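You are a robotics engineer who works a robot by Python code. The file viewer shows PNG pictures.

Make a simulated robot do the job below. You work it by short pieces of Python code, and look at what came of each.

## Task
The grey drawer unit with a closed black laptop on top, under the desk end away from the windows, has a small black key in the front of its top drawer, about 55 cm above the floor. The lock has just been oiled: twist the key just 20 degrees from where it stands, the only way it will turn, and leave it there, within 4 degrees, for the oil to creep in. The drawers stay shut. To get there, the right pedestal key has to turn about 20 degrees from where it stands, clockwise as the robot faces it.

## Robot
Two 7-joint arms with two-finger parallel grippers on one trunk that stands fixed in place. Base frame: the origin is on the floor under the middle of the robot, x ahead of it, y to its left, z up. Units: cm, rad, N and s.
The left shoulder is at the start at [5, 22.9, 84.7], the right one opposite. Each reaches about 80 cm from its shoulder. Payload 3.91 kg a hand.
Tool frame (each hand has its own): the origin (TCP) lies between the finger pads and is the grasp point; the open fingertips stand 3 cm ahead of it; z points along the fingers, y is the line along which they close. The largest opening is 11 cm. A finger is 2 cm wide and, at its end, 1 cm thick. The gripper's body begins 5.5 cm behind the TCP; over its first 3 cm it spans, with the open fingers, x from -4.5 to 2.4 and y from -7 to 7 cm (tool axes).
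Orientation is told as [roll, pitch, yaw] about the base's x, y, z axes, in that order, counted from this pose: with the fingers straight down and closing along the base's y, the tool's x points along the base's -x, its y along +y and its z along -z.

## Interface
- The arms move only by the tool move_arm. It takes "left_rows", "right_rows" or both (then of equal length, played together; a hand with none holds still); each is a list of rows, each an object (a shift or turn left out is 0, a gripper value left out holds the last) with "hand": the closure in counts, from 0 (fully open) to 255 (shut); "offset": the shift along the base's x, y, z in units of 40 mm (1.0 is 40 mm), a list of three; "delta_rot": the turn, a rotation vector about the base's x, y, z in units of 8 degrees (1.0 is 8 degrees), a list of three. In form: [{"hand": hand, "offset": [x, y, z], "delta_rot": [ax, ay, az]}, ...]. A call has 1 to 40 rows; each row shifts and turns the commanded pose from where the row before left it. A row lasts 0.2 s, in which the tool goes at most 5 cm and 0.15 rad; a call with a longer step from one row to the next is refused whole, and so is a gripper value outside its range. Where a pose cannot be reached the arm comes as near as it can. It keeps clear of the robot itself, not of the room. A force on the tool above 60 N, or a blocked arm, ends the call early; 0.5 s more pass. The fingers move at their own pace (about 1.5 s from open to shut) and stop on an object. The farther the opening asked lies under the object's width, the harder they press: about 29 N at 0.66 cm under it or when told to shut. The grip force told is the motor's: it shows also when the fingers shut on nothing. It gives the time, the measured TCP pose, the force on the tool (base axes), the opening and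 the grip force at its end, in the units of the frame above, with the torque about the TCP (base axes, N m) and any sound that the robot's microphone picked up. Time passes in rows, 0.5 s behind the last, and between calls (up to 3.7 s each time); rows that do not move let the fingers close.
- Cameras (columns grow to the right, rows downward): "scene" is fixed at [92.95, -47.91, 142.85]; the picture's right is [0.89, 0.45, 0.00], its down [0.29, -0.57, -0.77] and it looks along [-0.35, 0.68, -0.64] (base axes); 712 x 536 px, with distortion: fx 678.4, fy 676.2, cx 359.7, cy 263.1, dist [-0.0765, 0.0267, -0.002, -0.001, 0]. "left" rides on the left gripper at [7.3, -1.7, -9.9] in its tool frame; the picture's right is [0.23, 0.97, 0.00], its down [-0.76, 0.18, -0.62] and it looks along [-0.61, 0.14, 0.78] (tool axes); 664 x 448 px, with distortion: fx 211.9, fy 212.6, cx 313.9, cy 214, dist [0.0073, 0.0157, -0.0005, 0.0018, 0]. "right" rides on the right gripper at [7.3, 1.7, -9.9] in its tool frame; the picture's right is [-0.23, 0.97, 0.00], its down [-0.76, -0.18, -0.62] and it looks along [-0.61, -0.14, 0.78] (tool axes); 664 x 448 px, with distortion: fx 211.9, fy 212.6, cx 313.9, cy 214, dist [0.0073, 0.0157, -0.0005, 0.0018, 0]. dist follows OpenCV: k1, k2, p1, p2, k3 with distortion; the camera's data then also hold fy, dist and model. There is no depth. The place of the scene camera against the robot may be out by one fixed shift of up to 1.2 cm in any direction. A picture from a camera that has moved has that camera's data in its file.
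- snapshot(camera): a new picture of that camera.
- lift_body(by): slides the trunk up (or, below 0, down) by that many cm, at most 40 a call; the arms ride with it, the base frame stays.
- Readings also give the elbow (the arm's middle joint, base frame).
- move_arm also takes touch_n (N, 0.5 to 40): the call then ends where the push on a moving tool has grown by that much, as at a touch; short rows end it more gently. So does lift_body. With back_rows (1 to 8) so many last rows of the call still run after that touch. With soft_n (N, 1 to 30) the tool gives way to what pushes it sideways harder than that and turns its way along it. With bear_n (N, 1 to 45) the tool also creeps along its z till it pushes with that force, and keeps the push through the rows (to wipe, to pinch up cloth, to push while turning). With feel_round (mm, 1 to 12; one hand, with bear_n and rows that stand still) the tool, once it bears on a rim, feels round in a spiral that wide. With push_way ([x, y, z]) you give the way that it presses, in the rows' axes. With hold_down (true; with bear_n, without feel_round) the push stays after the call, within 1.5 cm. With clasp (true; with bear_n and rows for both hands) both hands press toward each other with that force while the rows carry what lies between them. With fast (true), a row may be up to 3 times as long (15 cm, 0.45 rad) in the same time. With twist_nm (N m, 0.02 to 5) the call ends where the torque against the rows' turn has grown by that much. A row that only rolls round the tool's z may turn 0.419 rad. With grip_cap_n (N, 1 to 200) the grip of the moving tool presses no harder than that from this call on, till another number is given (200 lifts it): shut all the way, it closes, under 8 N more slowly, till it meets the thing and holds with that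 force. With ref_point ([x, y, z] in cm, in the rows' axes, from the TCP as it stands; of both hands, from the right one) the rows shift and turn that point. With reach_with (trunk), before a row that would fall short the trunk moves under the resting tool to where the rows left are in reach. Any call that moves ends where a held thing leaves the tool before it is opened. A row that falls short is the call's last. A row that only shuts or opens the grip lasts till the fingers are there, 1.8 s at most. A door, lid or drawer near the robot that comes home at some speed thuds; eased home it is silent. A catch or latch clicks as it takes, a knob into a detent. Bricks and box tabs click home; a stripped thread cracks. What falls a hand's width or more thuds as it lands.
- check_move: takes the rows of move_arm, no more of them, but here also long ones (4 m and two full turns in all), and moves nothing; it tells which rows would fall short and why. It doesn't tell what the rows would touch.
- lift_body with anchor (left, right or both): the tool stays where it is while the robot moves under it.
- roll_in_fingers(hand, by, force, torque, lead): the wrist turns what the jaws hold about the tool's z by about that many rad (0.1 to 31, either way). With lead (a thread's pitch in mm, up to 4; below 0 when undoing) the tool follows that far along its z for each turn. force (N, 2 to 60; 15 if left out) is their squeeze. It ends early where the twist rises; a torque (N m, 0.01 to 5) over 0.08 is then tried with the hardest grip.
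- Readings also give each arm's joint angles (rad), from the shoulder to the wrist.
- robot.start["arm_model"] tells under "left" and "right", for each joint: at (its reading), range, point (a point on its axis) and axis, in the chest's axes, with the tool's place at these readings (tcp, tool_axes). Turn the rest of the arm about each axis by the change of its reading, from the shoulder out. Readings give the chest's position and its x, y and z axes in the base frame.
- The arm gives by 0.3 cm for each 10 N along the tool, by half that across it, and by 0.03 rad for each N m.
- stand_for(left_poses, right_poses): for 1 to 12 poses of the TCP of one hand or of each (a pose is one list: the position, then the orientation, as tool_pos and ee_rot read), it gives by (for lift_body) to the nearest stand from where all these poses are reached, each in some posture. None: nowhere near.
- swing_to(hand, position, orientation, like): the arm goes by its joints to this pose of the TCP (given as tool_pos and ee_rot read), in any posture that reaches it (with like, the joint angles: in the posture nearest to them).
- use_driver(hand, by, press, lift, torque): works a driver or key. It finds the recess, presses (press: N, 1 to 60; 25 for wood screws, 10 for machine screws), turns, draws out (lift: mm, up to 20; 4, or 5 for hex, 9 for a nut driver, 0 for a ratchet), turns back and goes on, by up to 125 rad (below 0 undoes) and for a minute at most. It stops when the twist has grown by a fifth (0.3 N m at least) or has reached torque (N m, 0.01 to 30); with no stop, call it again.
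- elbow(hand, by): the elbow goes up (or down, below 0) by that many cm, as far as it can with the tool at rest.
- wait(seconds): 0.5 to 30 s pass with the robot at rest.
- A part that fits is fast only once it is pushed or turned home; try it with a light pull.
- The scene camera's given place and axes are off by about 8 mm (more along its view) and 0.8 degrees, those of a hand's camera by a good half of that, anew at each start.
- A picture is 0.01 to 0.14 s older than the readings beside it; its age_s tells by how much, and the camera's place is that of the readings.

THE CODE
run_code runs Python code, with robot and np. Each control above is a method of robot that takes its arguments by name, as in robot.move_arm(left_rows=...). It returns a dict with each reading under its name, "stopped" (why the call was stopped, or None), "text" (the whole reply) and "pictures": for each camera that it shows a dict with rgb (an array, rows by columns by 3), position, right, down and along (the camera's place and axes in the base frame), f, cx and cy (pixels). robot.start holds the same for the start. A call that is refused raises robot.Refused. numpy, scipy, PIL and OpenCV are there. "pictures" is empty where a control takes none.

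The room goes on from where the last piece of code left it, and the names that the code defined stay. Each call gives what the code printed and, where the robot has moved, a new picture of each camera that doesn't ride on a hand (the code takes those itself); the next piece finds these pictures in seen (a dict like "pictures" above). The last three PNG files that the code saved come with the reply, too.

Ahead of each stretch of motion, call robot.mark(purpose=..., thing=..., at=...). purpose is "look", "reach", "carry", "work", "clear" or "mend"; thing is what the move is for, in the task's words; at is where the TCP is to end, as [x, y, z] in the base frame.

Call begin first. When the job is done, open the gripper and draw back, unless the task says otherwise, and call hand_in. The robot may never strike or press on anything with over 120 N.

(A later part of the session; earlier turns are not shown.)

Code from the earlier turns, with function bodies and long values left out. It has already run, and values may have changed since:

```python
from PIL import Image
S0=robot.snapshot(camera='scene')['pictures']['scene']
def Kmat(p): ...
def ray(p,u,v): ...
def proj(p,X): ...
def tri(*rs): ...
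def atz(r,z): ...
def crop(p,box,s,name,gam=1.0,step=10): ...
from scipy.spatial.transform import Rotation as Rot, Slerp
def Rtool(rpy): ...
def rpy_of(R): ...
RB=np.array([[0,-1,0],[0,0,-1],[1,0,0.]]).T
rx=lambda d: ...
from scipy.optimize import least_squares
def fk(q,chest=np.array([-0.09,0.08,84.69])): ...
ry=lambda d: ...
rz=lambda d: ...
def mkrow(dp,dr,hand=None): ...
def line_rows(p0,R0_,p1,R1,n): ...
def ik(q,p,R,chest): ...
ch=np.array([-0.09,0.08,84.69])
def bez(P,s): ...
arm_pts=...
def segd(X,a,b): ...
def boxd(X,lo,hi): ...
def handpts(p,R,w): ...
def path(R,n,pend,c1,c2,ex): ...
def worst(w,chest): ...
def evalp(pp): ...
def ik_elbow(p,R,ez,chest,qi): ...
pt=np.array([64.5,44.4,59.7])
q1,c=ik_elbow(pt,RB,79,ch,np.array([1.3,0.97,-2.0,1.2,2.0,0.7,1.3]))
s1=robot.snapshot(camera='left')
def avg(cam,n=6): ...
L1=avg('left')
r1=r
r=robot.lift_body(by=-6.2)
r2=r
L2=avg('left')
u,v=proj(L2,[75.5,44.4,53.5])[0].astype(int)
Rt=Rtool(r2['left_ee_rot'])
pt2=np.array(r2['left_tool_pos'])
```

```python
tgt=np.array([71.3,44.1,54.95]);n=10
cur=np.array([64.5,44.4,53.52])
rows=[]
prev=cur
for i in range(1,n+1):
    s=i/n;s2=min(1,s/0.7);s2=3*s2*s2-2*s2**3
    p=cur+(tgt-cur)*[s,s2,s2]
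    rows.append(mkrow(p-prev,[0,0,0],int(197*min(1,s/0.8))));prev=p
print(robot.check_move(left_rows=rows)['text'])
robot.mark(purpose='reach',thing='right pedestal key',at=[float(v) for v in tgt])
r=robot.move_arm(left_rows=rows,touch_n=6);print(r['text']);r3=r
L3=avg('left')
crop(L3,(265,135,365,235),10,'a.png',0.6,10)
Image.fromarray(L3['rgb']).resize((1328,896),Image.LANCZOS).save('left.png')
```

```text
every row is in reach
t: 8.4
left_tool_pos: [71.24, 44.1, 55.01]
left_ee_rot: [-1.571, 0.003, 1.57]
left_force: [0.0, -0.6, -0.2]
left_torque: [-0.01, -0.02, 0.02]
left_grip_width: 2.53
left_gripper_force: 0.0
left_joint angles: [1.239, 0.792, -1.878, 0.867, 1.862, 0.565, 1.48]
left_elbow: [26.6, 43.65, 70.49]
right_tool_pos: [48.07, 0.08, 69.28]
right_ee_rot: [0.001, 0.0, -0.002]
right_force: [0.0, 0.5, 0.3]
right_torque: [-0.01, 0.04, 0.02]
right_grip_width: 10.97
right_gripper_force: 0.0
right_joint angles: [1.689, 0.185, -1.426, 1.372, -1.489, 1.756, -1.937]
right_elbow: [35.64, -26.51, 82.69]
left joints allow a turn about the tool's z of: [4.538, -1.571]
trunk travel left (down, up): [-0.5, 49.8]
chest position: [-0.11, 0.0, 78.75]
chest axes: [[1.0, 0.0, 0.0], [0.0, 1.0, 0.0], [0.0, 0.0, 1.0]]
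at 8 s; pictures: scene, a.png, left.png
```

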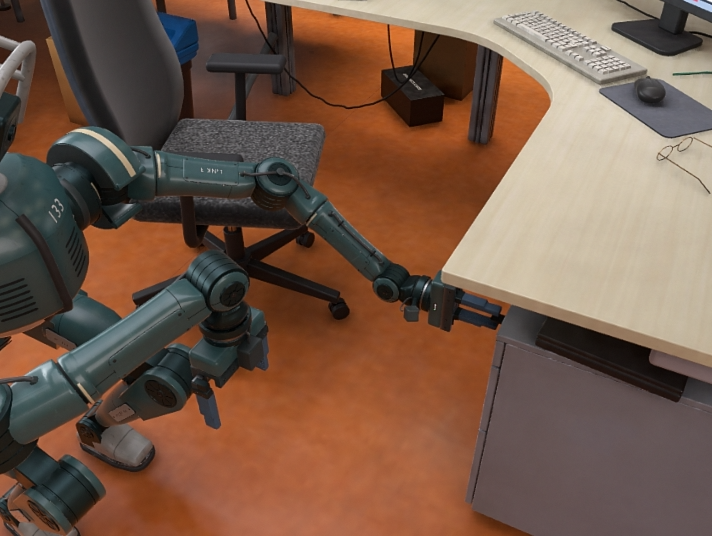

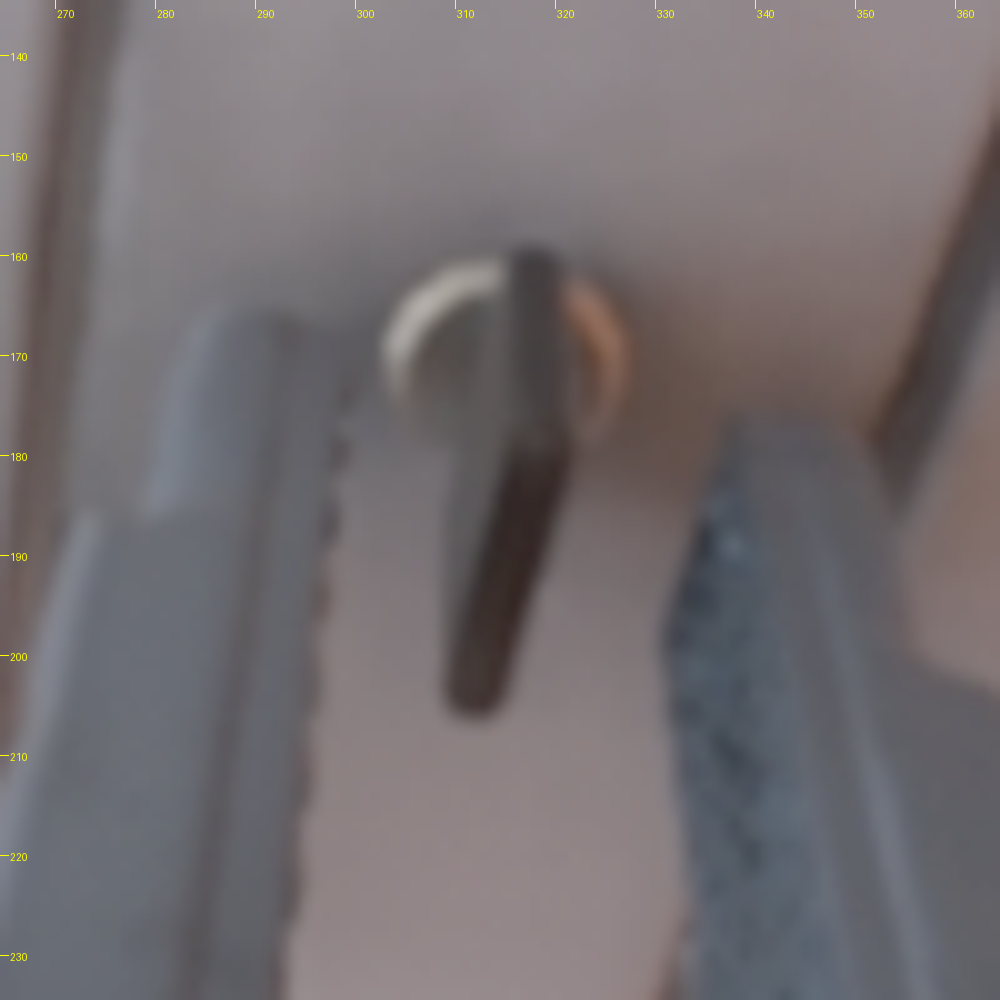

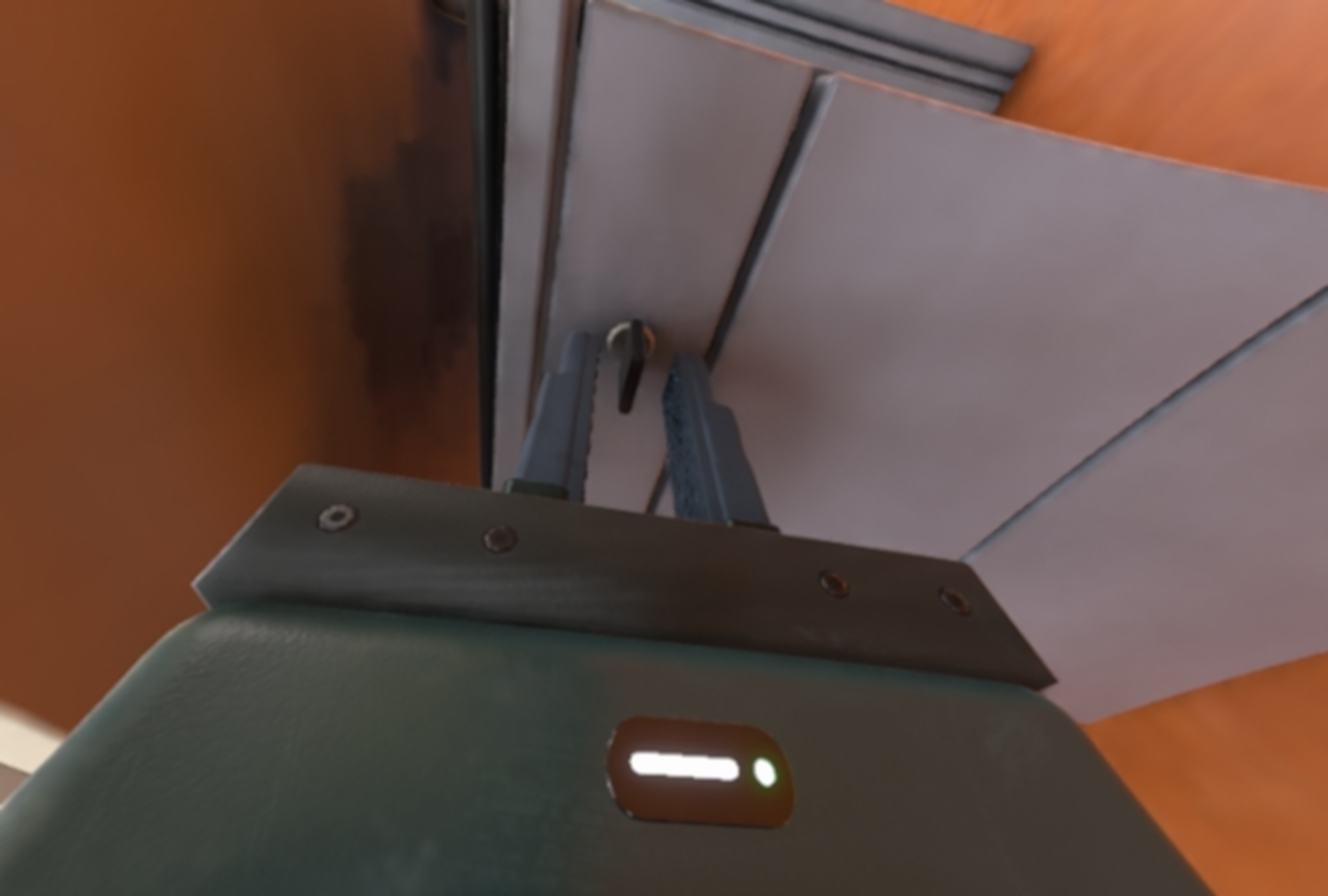

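```python
def adj(p,c):
    M=np.array([p['right'],p['down'],p['along']]).T
    M2=M@Rot.from_rotvec(c[3:6]).as_matrix()
    q=dict(p);q['position']=p['position']+M@c[:3];q['right'],q['down'],q['along']=M2.T;return q
def keypt(k,a,b,c=0,ang=None):
    # a:0 tip,1 base ; b:-1 near,+1 far ; c: -1 low,+1 up
    t=k[5] if ang is None else ang
    return k[:3]+rx(t)@np.array([a*k[4],b*k[3]/2,c*0.2])
obs=[(L1,(1,-1),(364,137.3)),(L2,(1,-1),(304.3,122.6)),(L3,(1,-1),(317.9,159.3)),
(L1,(0,-1),(370.5,147.5)),(L2,(0,-1),(303.8,131.5)),(L3,(0,-1),(318.8,179.2)),
(L1,(0,1),(361.5,170.6)),(L2,(0,1),(299,156.7)),(L3,(0,1),(311.6,206.3))]
def toolfromcam(p):
    M=np.array([p['right'],p['down'],p['along']]).T
    return M
Mc=Rtool(r3['left_ee_rot']).T@toolfromcam(L3)
def tool_of(p):
    R=toolfromcam(p)@Mc.T;return p['position']-R@np.array([7.3,-1.7,-9.9]),R
for p,rr in ((L1,r1),(L2,r2),(L3,r3)):print(tool_of(p)[0],rr['left_tool_pos'])
fobs=[(L2,[1,-5.5,3],(234.3,153.2)),(L2,[-1,-5.5,3],(234.3,181)),(L2,[1,5.5,3],(395,186.5)),(L2,[-1,5.5,3],(383.3,208)),(L3,[1,1.26,3],(337.8,175)),(L3,[-1,1.26,3],(330.5,199)),(L3,[1,-1.26,3],(300,167.3))]
def res(x):
    c,k=x[:6],x[6:]
    o=[proj(adj(p,c),keypt(k,*ab))[0]-uv for p,ab,uv in obs]
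    for p,X,uv in fobs:
        t,R=tool_of(p);o.append(proj(adj(p,c),t+R@X)[0]-uv)
    return np.r_[np.ravel(o)/0.6,c[:3]/0.3,c[3:]/0.006]
sol=least_squares(res,np.r_[np.zeros(6),73.5,44.1,54.9,2.4,3,0])
cov=np.linalg.inv(sol.jac.T@sol.jac)
print(sol.x,np.sqrt(np.diag(cov)),res(sol.x),sep='\n')
CC,KK=sol.x[:6],sol.x[6:]
print('lock',tri(ray(adj(L2,CC),302.7,132.5),ray(adj(L3,CC),315,170)))
print('gap2',tri(ray(adj(L1,CC),436,50),ray(adj(L2,CC),367.5,28.5),ray(adj(L3,CC),411,35.5)))
```

```text
[64.287 44.257 59.744] [64.56, 44.46, 59.73]
[64.454 44.279 53.513] [64.5, 44.34, 53.57]
[71.316 43.887 54.891] [71.24, 44.1, 55.01]
[-0.133 -0.077  0.021 -0.001 -0.002  0.003 73.48  44.137 54.878  2.28
  2.892 -0.985]
[0.061 0.066 0.053 0.004 0.004 0.003 0.134 0.077 0.032 0.048 0.106 0.94 ]
[ 0.648 -0.766 -0.015  0.015  0.498  0.219 -0.542  0.279 -1.076  1.365
  0.347 -0.998 -0.05  -1.127 -0.279  0.159  0.246  0.778  0.15   0.077
  0.443 -0.605  0.754  0.327  0.068  1.585 -0.762 -0.472 -1.859 -0.465
  1.002 -0.338 -0.444 -0.257  0.07  -0.177 -0.337  0.467]
lock (array([76.834, 44.108, 54.867]), [0.01, 0.01])
gap2 (array([77.744, 35.141, 51.281]), [0.05, 0.05, 0.1])
at 8 s; pictures: none, as the robot has not moved
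```

```python
def repose(p,t,R):
    q=dict(p);q['position']=np.array(t)+R@np.array([7.3,-1.7,-9.9]);q['right'],q['down'],q['along']=(R@Mc).T;return q
Ls=[L1,L2,L3];cmd=[[64.5,44.4,59.7],[64.5,44.4,53.5],[71.3,44.1,54.93]]
for mode in ('cmd','tool','mean'):
    new={}
    for p,rr,c in zip(Ls,(r1,r2,r3),cmd):
        t={'cmd':np.array(c),'tool':np.array(rr['left_tool_pos']),'mean':(np.array(c)+rr['left_tool_pos']+tool_of(p)[0])/3}[mode]
        new[id(p)]=repose(p,t,Rtool(rr['left_ee_rot']))
    def res2(x):
        c,k=x[:6],x[6:]
        o=[proj(adj(new[id(p)],c),keypt(k,*ab))[0]-uv for p,ab,uv in obs]
        for p,X,uv in fobs:
            p=new[id(p)];t,R=tool_of(p);o.append(proj(adj(p,c),t+R@X)[0]-uv)
        return np.r_[np.ravel(o)/0.6,c[:3]/0.3,c[3:]/0.006]
    s=least_squares(res2,sol.x);print(mode,s.x,round(s.cost,1),'rel',s.x[6:9]-tool_of(new[id(L3)])[0])
for p in Ls:print(rpy_of(tool_of(p)[1]))
print(Mc.T)
crop(seen['scene'],(440,270,530,350),12,'a.png',0.7)
```

```text
cmd [-0.055 -0.192  0.003 -0.009 -0.007  0.002 73.301 44.212 54.928  2.251
  2.808 -1.065] 14.3 rel [ 2.002  0.112 -0.003]
tool [-0.065 -0.225 -0.001 -0.011 -0.006 -0.001 73.216 44.183 55.012  2.242
  2.784 -1.252] 20.5 rel [1.976 0.083 0.001]
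mean [-0.079 -0.164  0.007 -0.007 -0.005  0.001 73.295 44.155 54.944  2.253
  2.821 -1.101] 13.2 rel [ 2.011  0.126 -0.001]
[-1.574  0.004  1.573]
[-1.571  0.002  1.573]
[-1.571  0.003  1.57 ]
[[ 0.227  0.974 -0.002]
 [-0.763  0.176 -0.622]
 [-0.606  0.143  0.783]]
at 8 s; pictures: a.png
```

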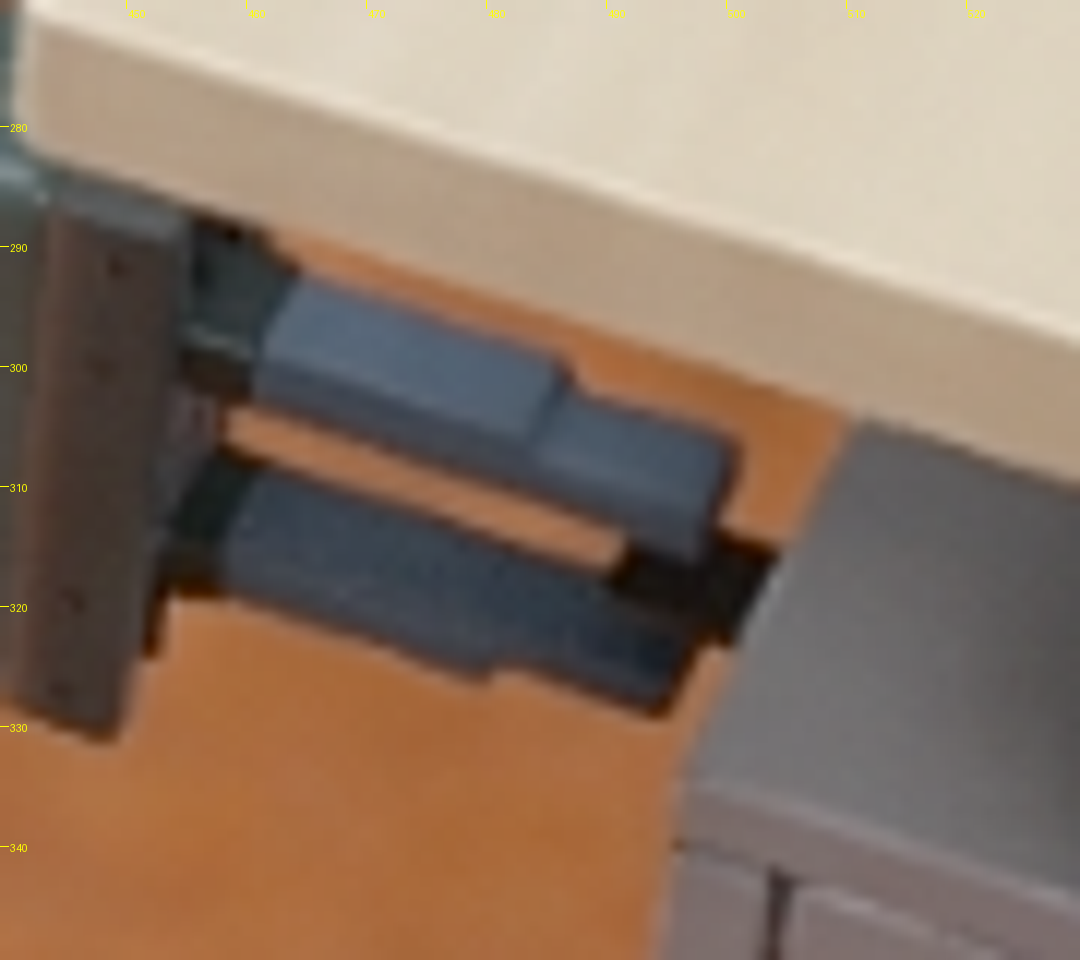

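```python
robot.mark(purpose='reach',thing='right pedestal key',at=[72.6,44.17,54.95])
rows=[mkrow([0.45,0.04,0],[0,0,0],197),mkrow([0.45,0.03,0],[0,0,0],205),mkrow([0.4,0,0],[0,0,0],215),mkrow([0,0,0],[0,0,0],255),mkrow([0,0,0],[0,0,0]),mkrow([0,0,0],[0,0,0])]
r=robot.move_arm(left_rows=rows);print(r['text']);r4=r
L4=avg('left')
crop(L4,(265,135,365,235),10,'a.png',0.6,10)
```

```text
t: 10.5
left_tool_pos: [72.65, 44.32, 55.02]
left_ee_rot: [-1.571, 0.001, 1.57]
left_force: [-0.3, 0.8, 2.0]
left_mean force: [-0.13, -0.25, 1.29]
left_torque: [0.04, 0.04, -0.13]
left_grip_width: 0.47
left_gripper_force: 29.5
left_joint angles: [1.237, 0.735, -1.887, 0.759, 1.801, 0.548, 1.573]
left_elbow: [27.67, 42.21, 70.29]
right_tool_pos: [48.07, 0.08, 69.28]
right_ee_rot: [0.001, 0.0, -0.002]
right_force: [1.0, -0.2, 0.5]
right_mean force: [0.09, 0.11, -0.53]
right_torque: [-0.06, -0.01, 0.0]
right_grip_width: 10.97
right_gripper_force: 0.0
right_joint angles: [1.689, 0.185, -1.426, 1.372, -1.489, 1.756, -1.937]
right_elbow: [35.45, -26.58, 82.8]
left joints allow a turn about the tool's z of: [4.712, -1.396]
trunk travel left (down, up): [-0.5, 49.8]
chest position: [-0.12, -0.01, 78.75]
chest axes: [[1.0, 0.0, 0.0002], [0.0, 1.0, 0.0001], [-0.0002, -0.0001, 1.0]]
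at 11 s; pictures: scene, a.png
```

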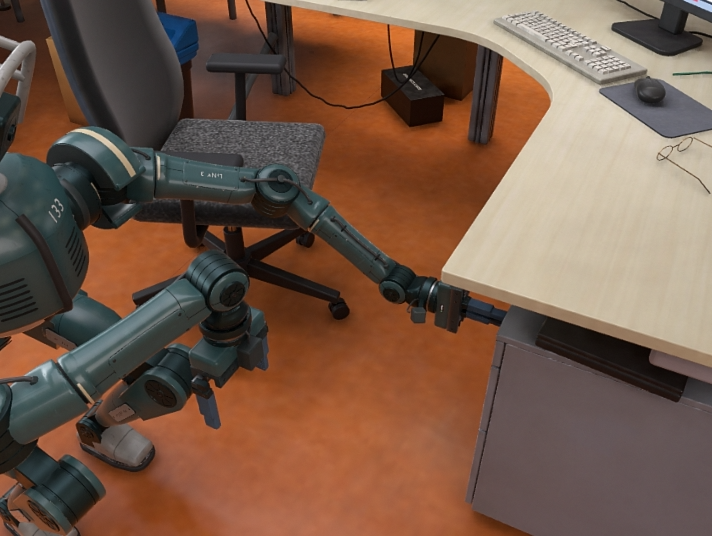

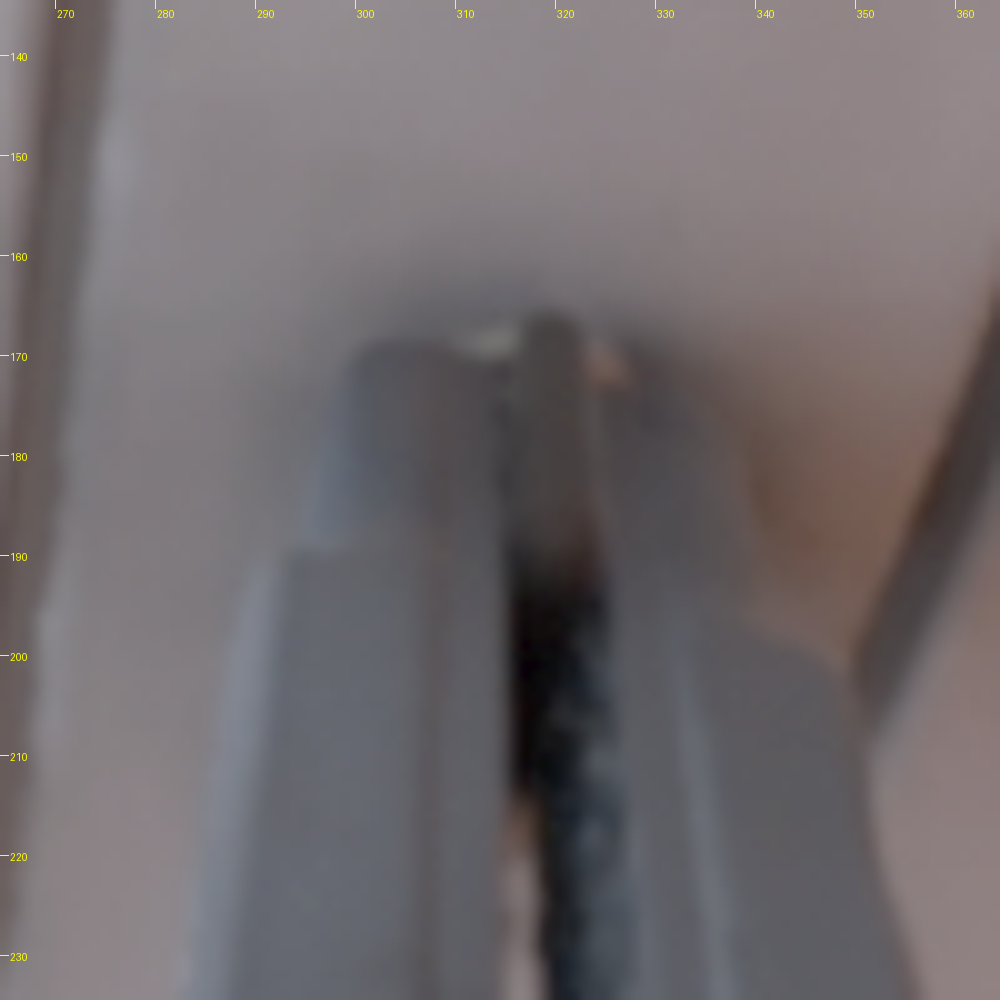

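```python
robot.mark(purpose='work',thing='right pedestal key',at=[72.6,44.17,54.95])
rows=[mkrow([0,0,0],[np.radians(d),0,0]) for d in (1.5,2.5,3,3,3,3,2.5,1.5)]+[mkrow([0,0,0],[0,0,0])]*2
r=robot.move_arm(left_rows=rows,twist_nm=0.6);print(r['text']);r5=r
print('turned',np.degrees(Rot.from_matrix(Rtool(r5['left_ee_rot'])@Rtool(r4['left_ee_rot']).T).as_rotvec()))
L5=avg('left')
crop(L5,(265,135,365,235),10,'a.png',0.6,10)
Image.fromarray(L5['rgb']).resize((1328,896),Image.LANCZOS).save('left.png')
```

```text
t: 12.6
left_tool_pos: [72.5, 44.16, 55.13]
left_ee_rot: [-1.571, -0.35, 1.571]
left_force: [-0.8, -0.3, 4.5]
left_mean force: [-1.17, -0.24, 4.78]
left_torque: [0.01, 0.11, -0.15]
left_grip_width: 0.47
left_gripper_force: 29.1
left_joint angles: [1.272, 0.733, -1.962, 0.771, 1.857, 0.567, 1.222]
left_elbow: [27.98, 41.93, 70.86]
right_tool_pos: [48.05, 0.07, 69.29]
right_ee_rot: [0.001, 0.0, -0.002]
right_force: [0.4, -0.8, 0.2]
right_mean force: [0.2, 0.05, -0.06]
right_torque: [0.0, 0.02, 0.0]
right_grip_width: 10.97
right_gripper_force: 0.0
right_joint angles: [1.693, 0.183, -1.424, 1.368, -1.485, 1.759, -1.937]
right_elbow: [35.82, -26.71, 82.49]
left joints allow a turn about the tool's z of: [4.363, -1.745]
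trunk travel left (down, up): [-0.5, 49.8]
chest position: [-0.0, 0.01, 78.44]
chest axes: [[1.0, 0.0, 0.0006], [0.0, 1.0, 0.0004], [-0.0006, -0.0004, 1.0]]
turned [20.111 -0.006  0.057]
at 13 s; pictures: scene, a.png, left.png
```

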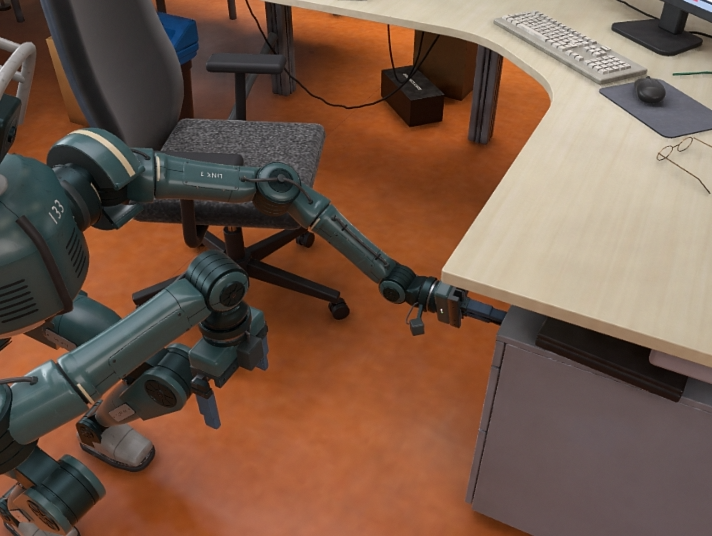

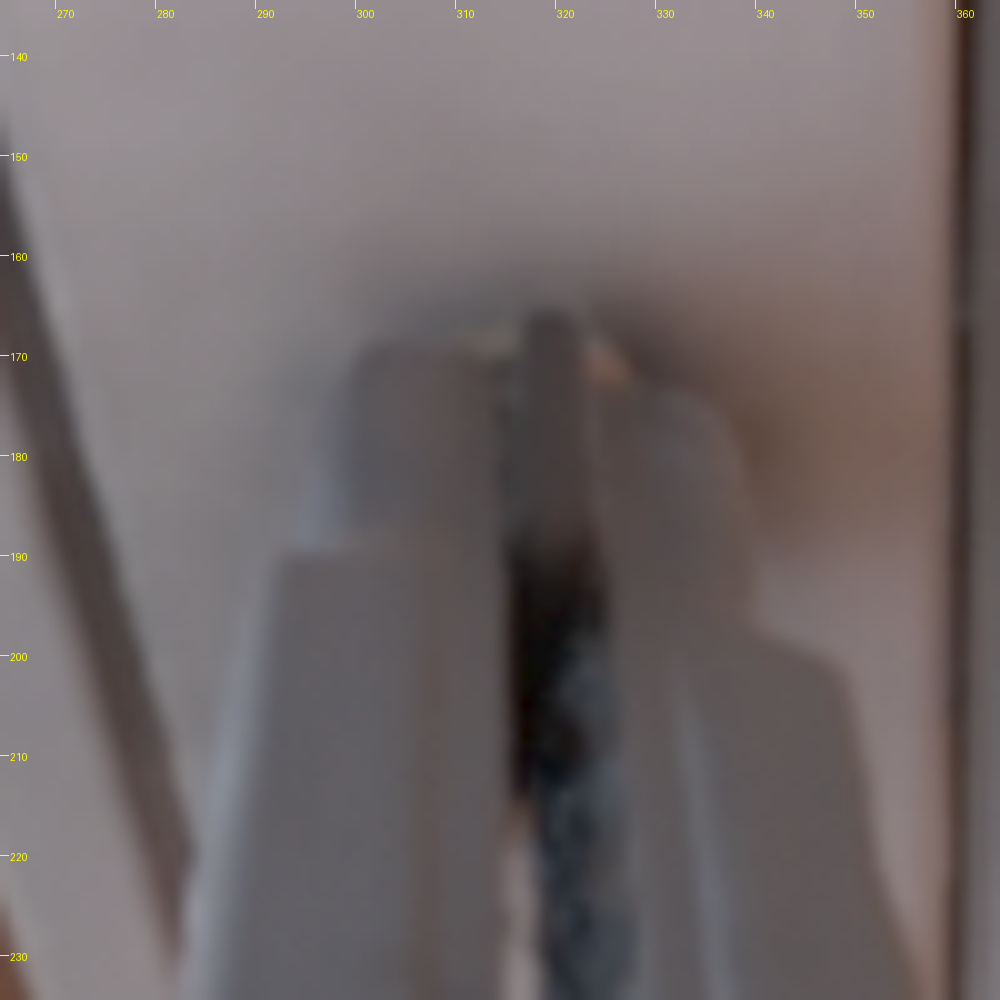

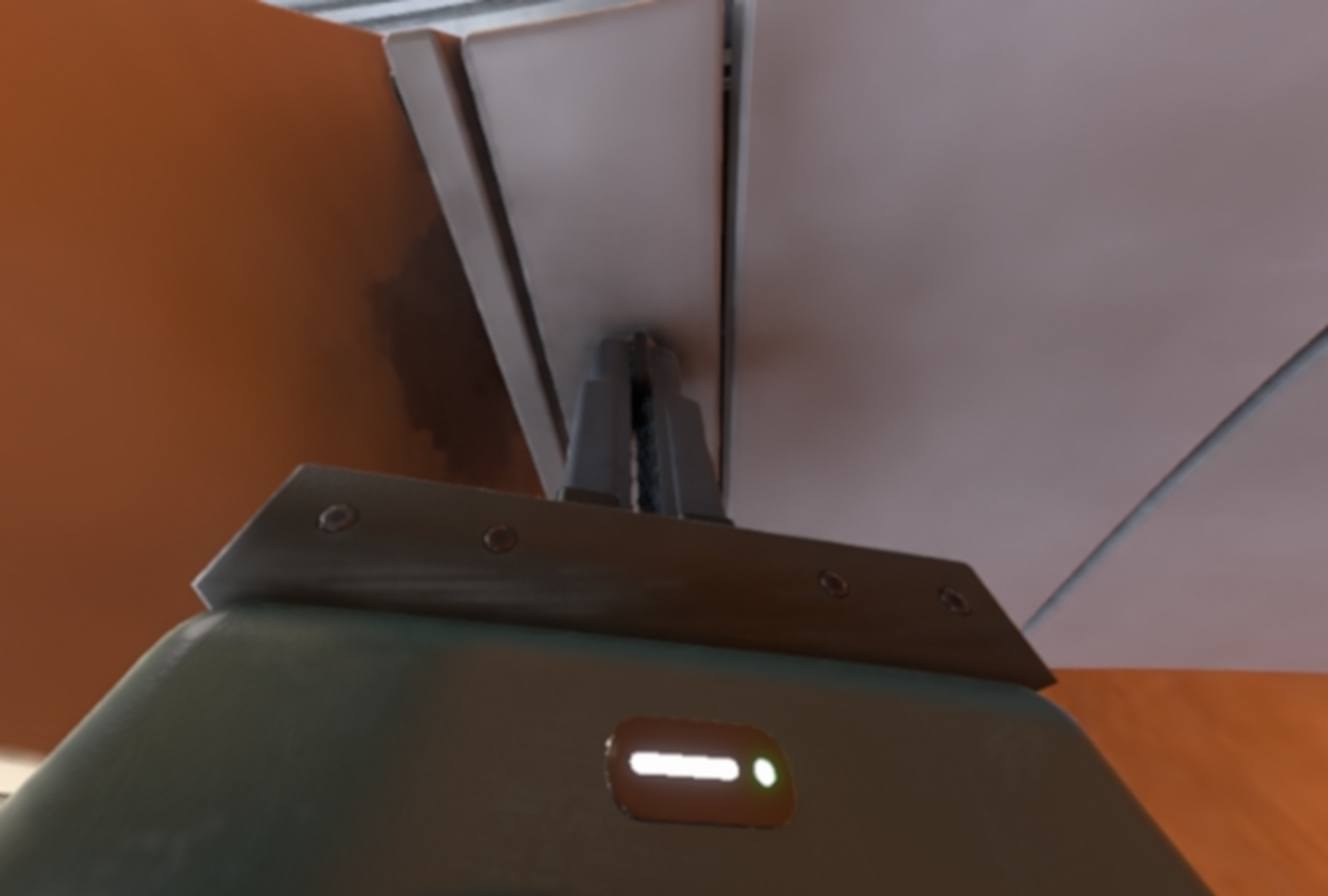

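```python
robot.mark(purpose='clear',thing='right pedestal key',at=[71.3,44.17,55.0])
rows=[mkrow([0,0,0],[0,0,0],195),mkrow([-0.5,0,0],[0,0,0]),mkrow([-0.8,0,0],[0,0,0])]
r=robot.move_arm(left_rows=rows);print(r['text']);r6=r
L6=avg('left')
crop(L3,(290,150,340,215),16,'a.png',0.6,10)
crop(L6,(290,150,340,215),16,'b.png',0.6,10)
def tipline(p,v0,v1):
    g=p['rgb'].astype(float).mean(2);o=[]
    for v in range(v0,v1):
        row=g[v,305:328];i=row.argmin();bg=row[min(i+7,len(row)-1)];th=(row[i]+bg)/2
        j=i
        while row[j]<th:j+=1
        o.append((v,305+j-1+(th-row[j-1])/(row[j]-row[j-1])))
    o=np.array(o);return np.polyfit(o[:,0],o[:,1],1)
for p,rr in ((L3,r3),(L6,r6)):
    f=tipline(p,183,202);q=adj(repose(p,[71.3,44.1,54.95],Rtool(rr['left_ee_rot'])),s.x[:6])
    P=[]
    for v in (183,201):
        o,d=ray(q,np.polyval(f,v),v);P.append(o+d*(73.3-o[0])/d[0])
    print(f,P,np.degrees(np.arctan2(P[1][2]-P[0][2],P[1][1]-P[0][1])))
```

```text
t: 14.7
left_tool_pos: [71.15, 44.14, 55.02]
left_ee_rot: [-1.57, -0.35, 1.572]
left_force: [-0.3, -0.7, -0.6]
left_torque: [-0.01, -0.04, 0.02]
left_grip_width: 2.58
left_gripper_force: 0.0
left_joint angles: [1.272, 0.794, -1.937, 0.881, 1.904, 0.583, 1.127]
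left_elbow: [26.72, 43.41, 71.03]
right_tool_pos: [48.08, 0.08, 69.28]
right_ee_rot: [0.001, 0.0, -0.002]
right_force: [0.1, -0.2, -0.2]
right_torque: [-0.01, 0.02, -0.02]
right_grip_width: 10.97
right_gripper_force: 0.2
right_joint angles: [1.693, 0.183, -1.424, 1.368, -1.485, 1.759, -1.937]
right_elbow: [35.82, -26.71, 82.49]
left joints allow a turn about the tool's z of: [4.189, -1.92]
trunk travel left (down, up): [-0.5, 49.8]
chest position: [0.03, 0.03, 78.43]
chest axes: [[1.0, 0.0, 0.0], [0.0, 1.0, 0.0], [0.0, 0.0, 1.0]]
[ -0.291 374.609] [array([73.3  , 43.388, 54.762]), array([73.3  , 44.829, 54.764])] 0.05875459503280861
[ -0.29  373.884] [array([73.3  , 43.497, 54.555]), array([73.3  , 44.851, 55.055])] 20.27163351595704
at 15 s; pictures: scene, a.png, b.png
```

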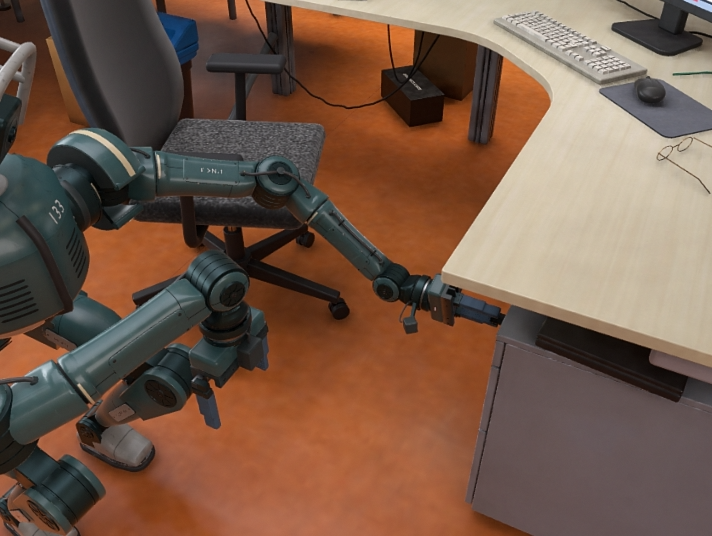

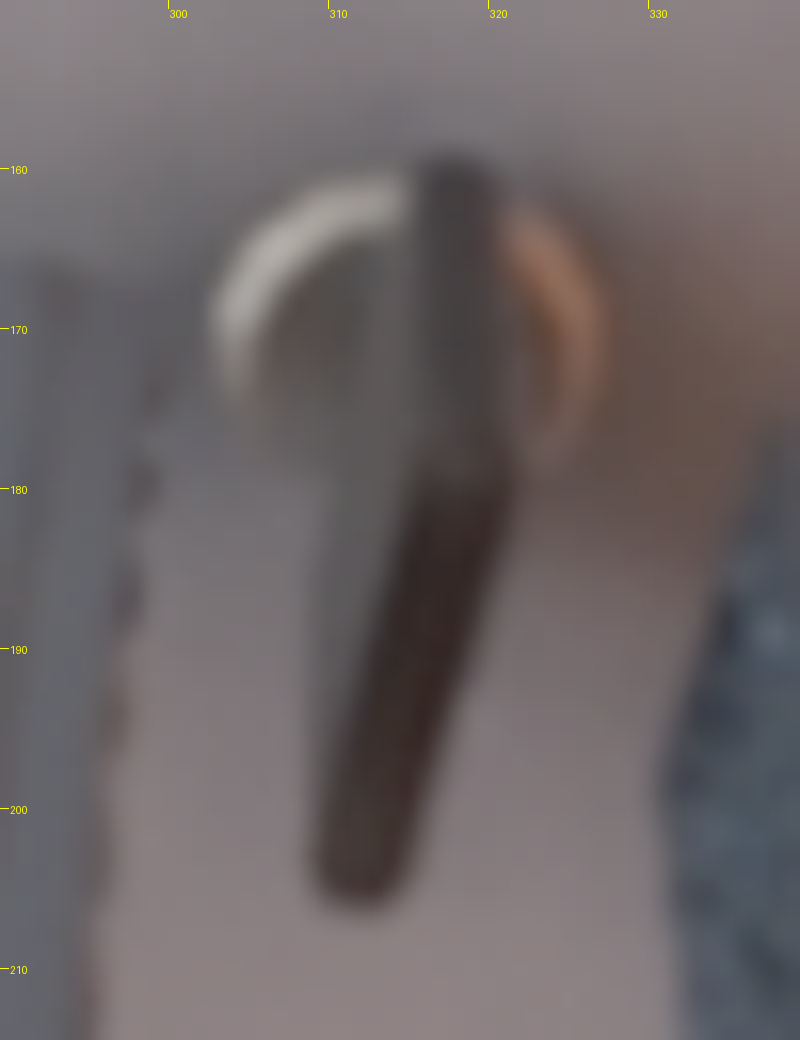

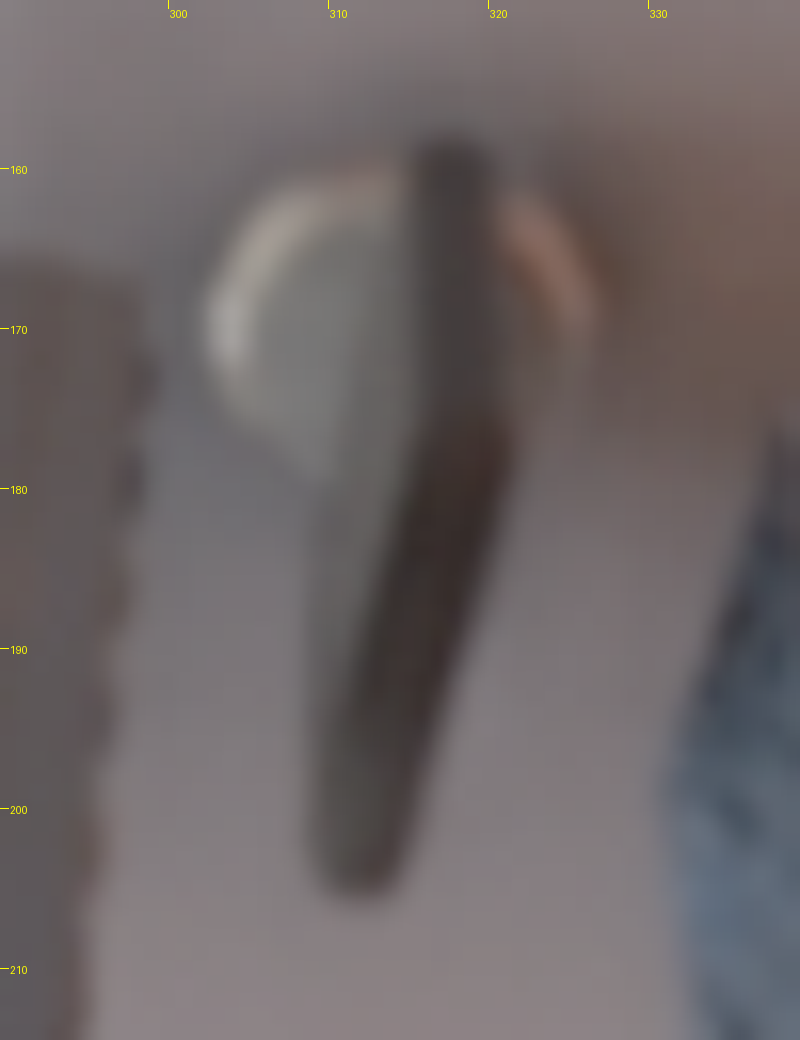

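```python
pc=np.array([71.3,44.17,54.95]);Rc=Rtool(r6['left_ee_rot']);chc=np.array(r6['chest position'])
for end in ([62,37,55],[61,35,55],[63,40,55]):
    q=np.array(r6['left_joint angles']);print(end)
    for i in range(0,11):
        p=bez([pc,[65,44.17,54.95],end],i/10);q,e=ik(q,p,Rc,chc);P=fk(q,chc)[2]
        if i%2==0:print(p,P[3],round(min(segd(arm_pts,P[1],P[3]),segd(arm_pts,P[3],P[5])),1))
P=fk(np.array(r2['left_joint angles']),np.array(r2['chest position']))[2];print('earlier',P[3],min(segd(arm_pts,P[1],P[3]),segd(arm_pts,P[3],P[5])))
```

```text
[62, 37, 55]
[71.3  44.17 54.95] [26.863 43.731 70.971] 13.1
[68.912 43.883 54.952] [24.973 45.757 71.633] 11.2
[66.788 43.023 54.958] [23.454 47.133 72.12 ] 10.0
[64.928 41.589 54.968] [22.342 48.022 72.453] 9.3
[63.332 39.581 54.982] [21.693 48.496 72.625] 9.0
[62. 37. 55.] [21.574 48.571 72.61 ] 8.9
[61, 35, 55]
[71.3  44.17 54.95] [26.863 43.731 70.971] 13.1
[68.872 43.803 54.952] [24.947 45.783 71.641] 11.2
[66.628 42.703 54.958] [23.377 47.196 72.141] 10.0
[64.568 40.869 54.968] [22.234 48.102 72.477] 9.3
[62.692 38.301 54.982] [21.617 48.544 72.615] 8.9
[61. 35. 55.] [21.643 48.5   72.5  ] 8.8
[63, 40, 55]
[71.3  44.17 54.95] [26.863 43.731 70.971] 13.1
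[68.952 44.003 54.952] [24.998 45.734 71.626] 11.3
[66.948 43.503 54.958] [23.516 47.08  72.102] 10.1
[65.288 42.669 54.968] [22.41  47.971 72.438] 9.4
[63.972 41.501 54.982] [21.686 48.507 72.647] 9.0
[63. 40. 55.] [21.361 48.734 72.732] 8.8
earlier [21.845 48.044 71.993] 8.711141092207773
at 15 s; pictures: none, as the robot has not moved
```

```python
end=[63,38,55];n=10;rows=[];prev=pc
for i in range(1,n+1):
    u=i/n;u=0.5*u+0.5*(3*u*u-2*u**3)
    p=bez([pc,[65.5,44.17,54.95],end],u);rows.append(mkrow(p-prev,[0,0,0],int(195*max(0,1-i/7))));prev=p
robot.mark(purpose='clear',thing='right pedestal key',at=end)
r=robot.move_arm(left_rows=rows);print(r['text']);r7=r
L7=avg('left');S7=avg('scene',3)
q=adj(repose(L7,r7['left_tool_pos'],Rtool(r7['left_ee_rot'])),s.x[:6]);k=s.x[6:]
for a in (0,20):print(a,proj(q,[keypt(k,0,-1,0,a),keypt(k,0,1,0,a)]).ravel())
u,v=proj(q,keypt(k,0.5,0))[0].astype(int)
crop(L7,(u-27,v-27,u+28,v+28),16,'a.png',0.6,5)
Image.fromarray(L7['rgb']).resize((1328,896),Image.LANCZOS).save('left.png')
Image.fromarray(np.clip(np.abs(S7['rgb'].astype(int)-S0['rgb'])*3,0,255).astype(np.uint8)).save('b.png')
```

```text
t: 17.2
left_tool_pos: [63.04, 38.08, 54.92]
left_ee_rot: [-1.568, -0.347, 1.565]
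left_force: [-0.3, 0.2, 1.2]
left_torque: [0.03, 0.0, 0.01]
left_grip_width: 11.01
left_gripper_force: 0.1
left_joint angles: [1.278, 1.019, -1.929, 1.468, 2.229, 0.777, 0.616]
left_elbow: [21.8, 48.12, 72.32]
right_tool_pos: [48.07, 0.09, 69.28]
right_ee_rot: [0.001, 0.0, -0.002]
right_force: [0.1, -0.3, -0.5]
right_torque: [-0.02, -0.01, -0.04]
right_grip_width: 10.97
right_gripper_force: 0.1
right_joint angles: [1.695, 0.183, -1.422, 1.368, -1.484, 1.761, -1.939]
right_elbow: [35.82, -26.71, 82.49]
left joints allow a turn about the tool's z of: [3.84, -2.618]
trunk travel left (down, up): [-0.5, 49.8]
chest position: [0.02, 0.0, 78.45]
chest axes: [[1.0, 0.0, 0.0], [0.0, 1.0, 0.0], [0.0, 0.0, 1.0]]
0 [320.193 188.93  322.181 205.275]
20 [323.715 189.084 318.855 205.138]
at 17 s; pictures: scene, a.png, left.png, b.png
```

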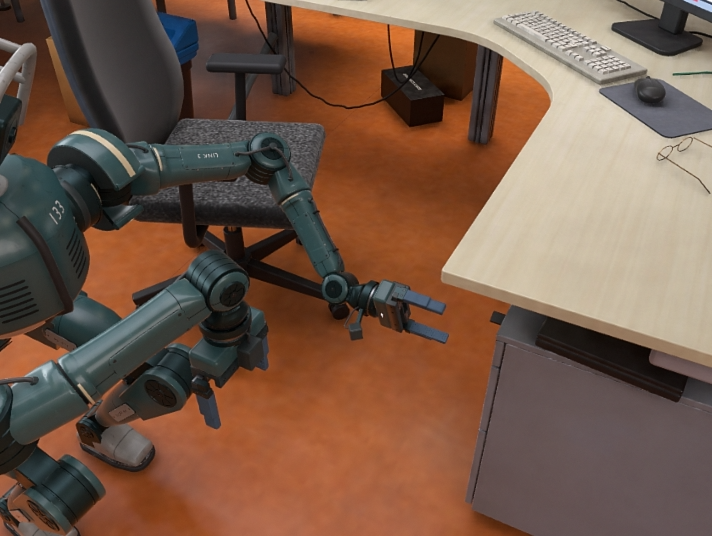

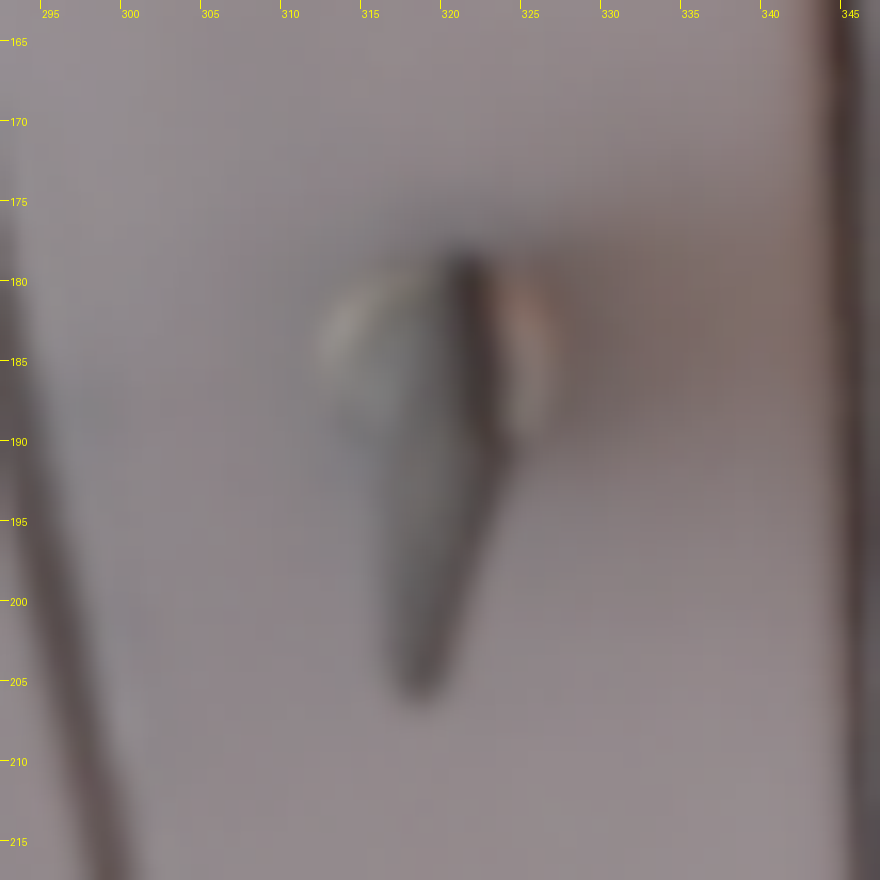

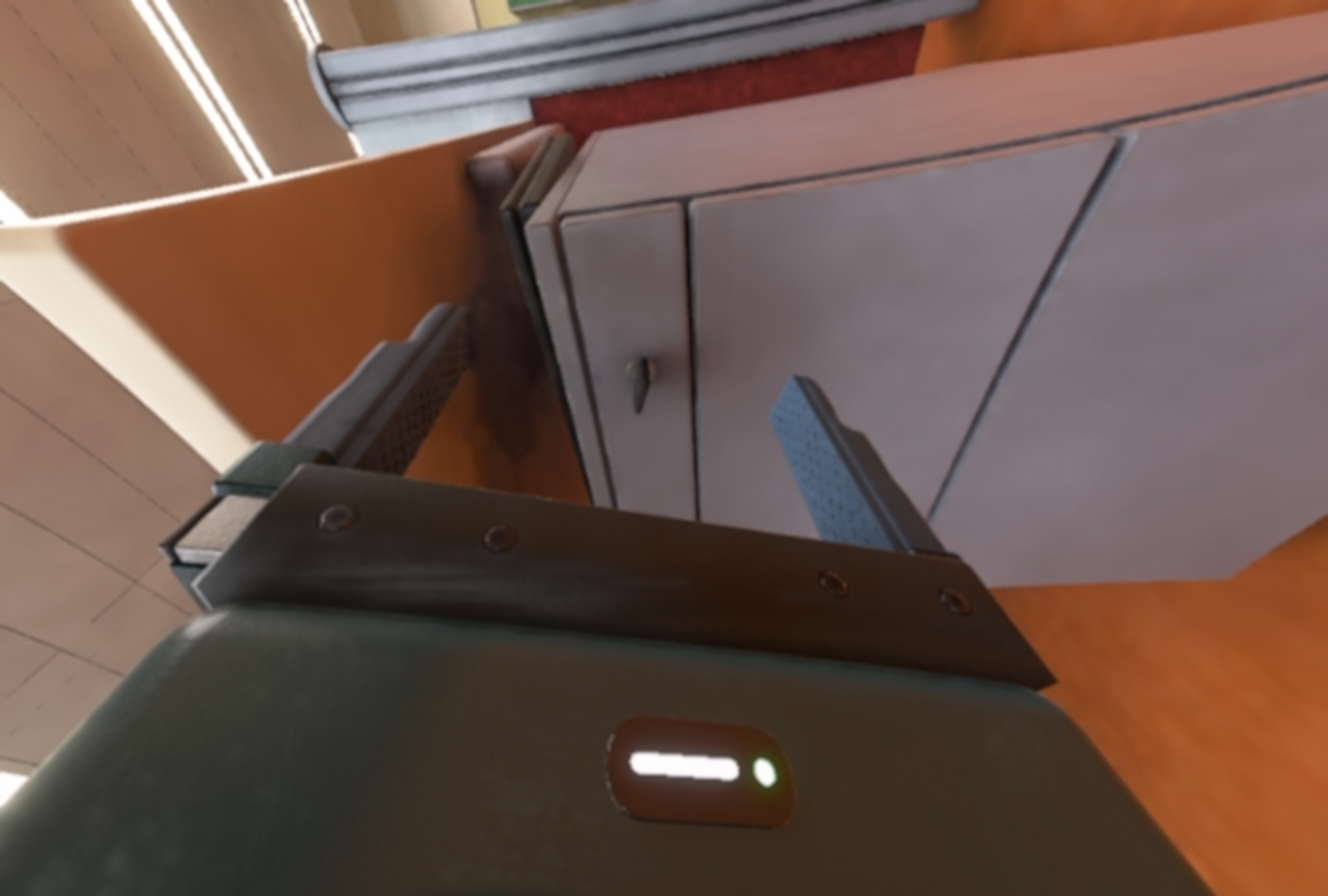

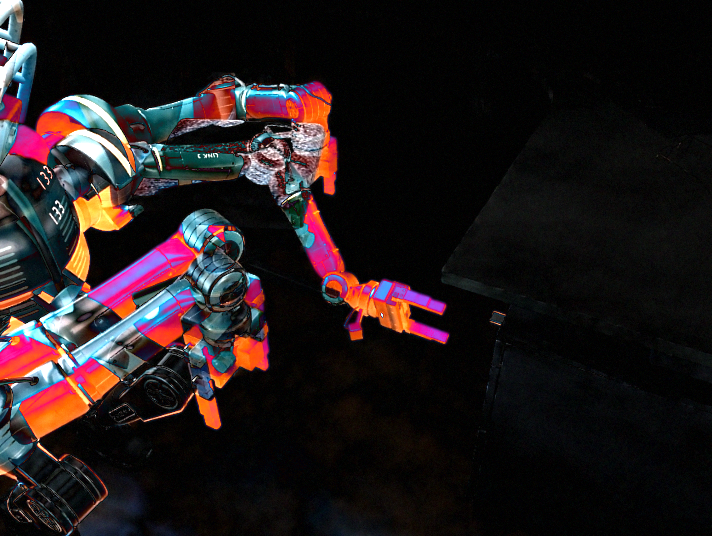

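Request:
hand_in()

```text
Handed in.
```

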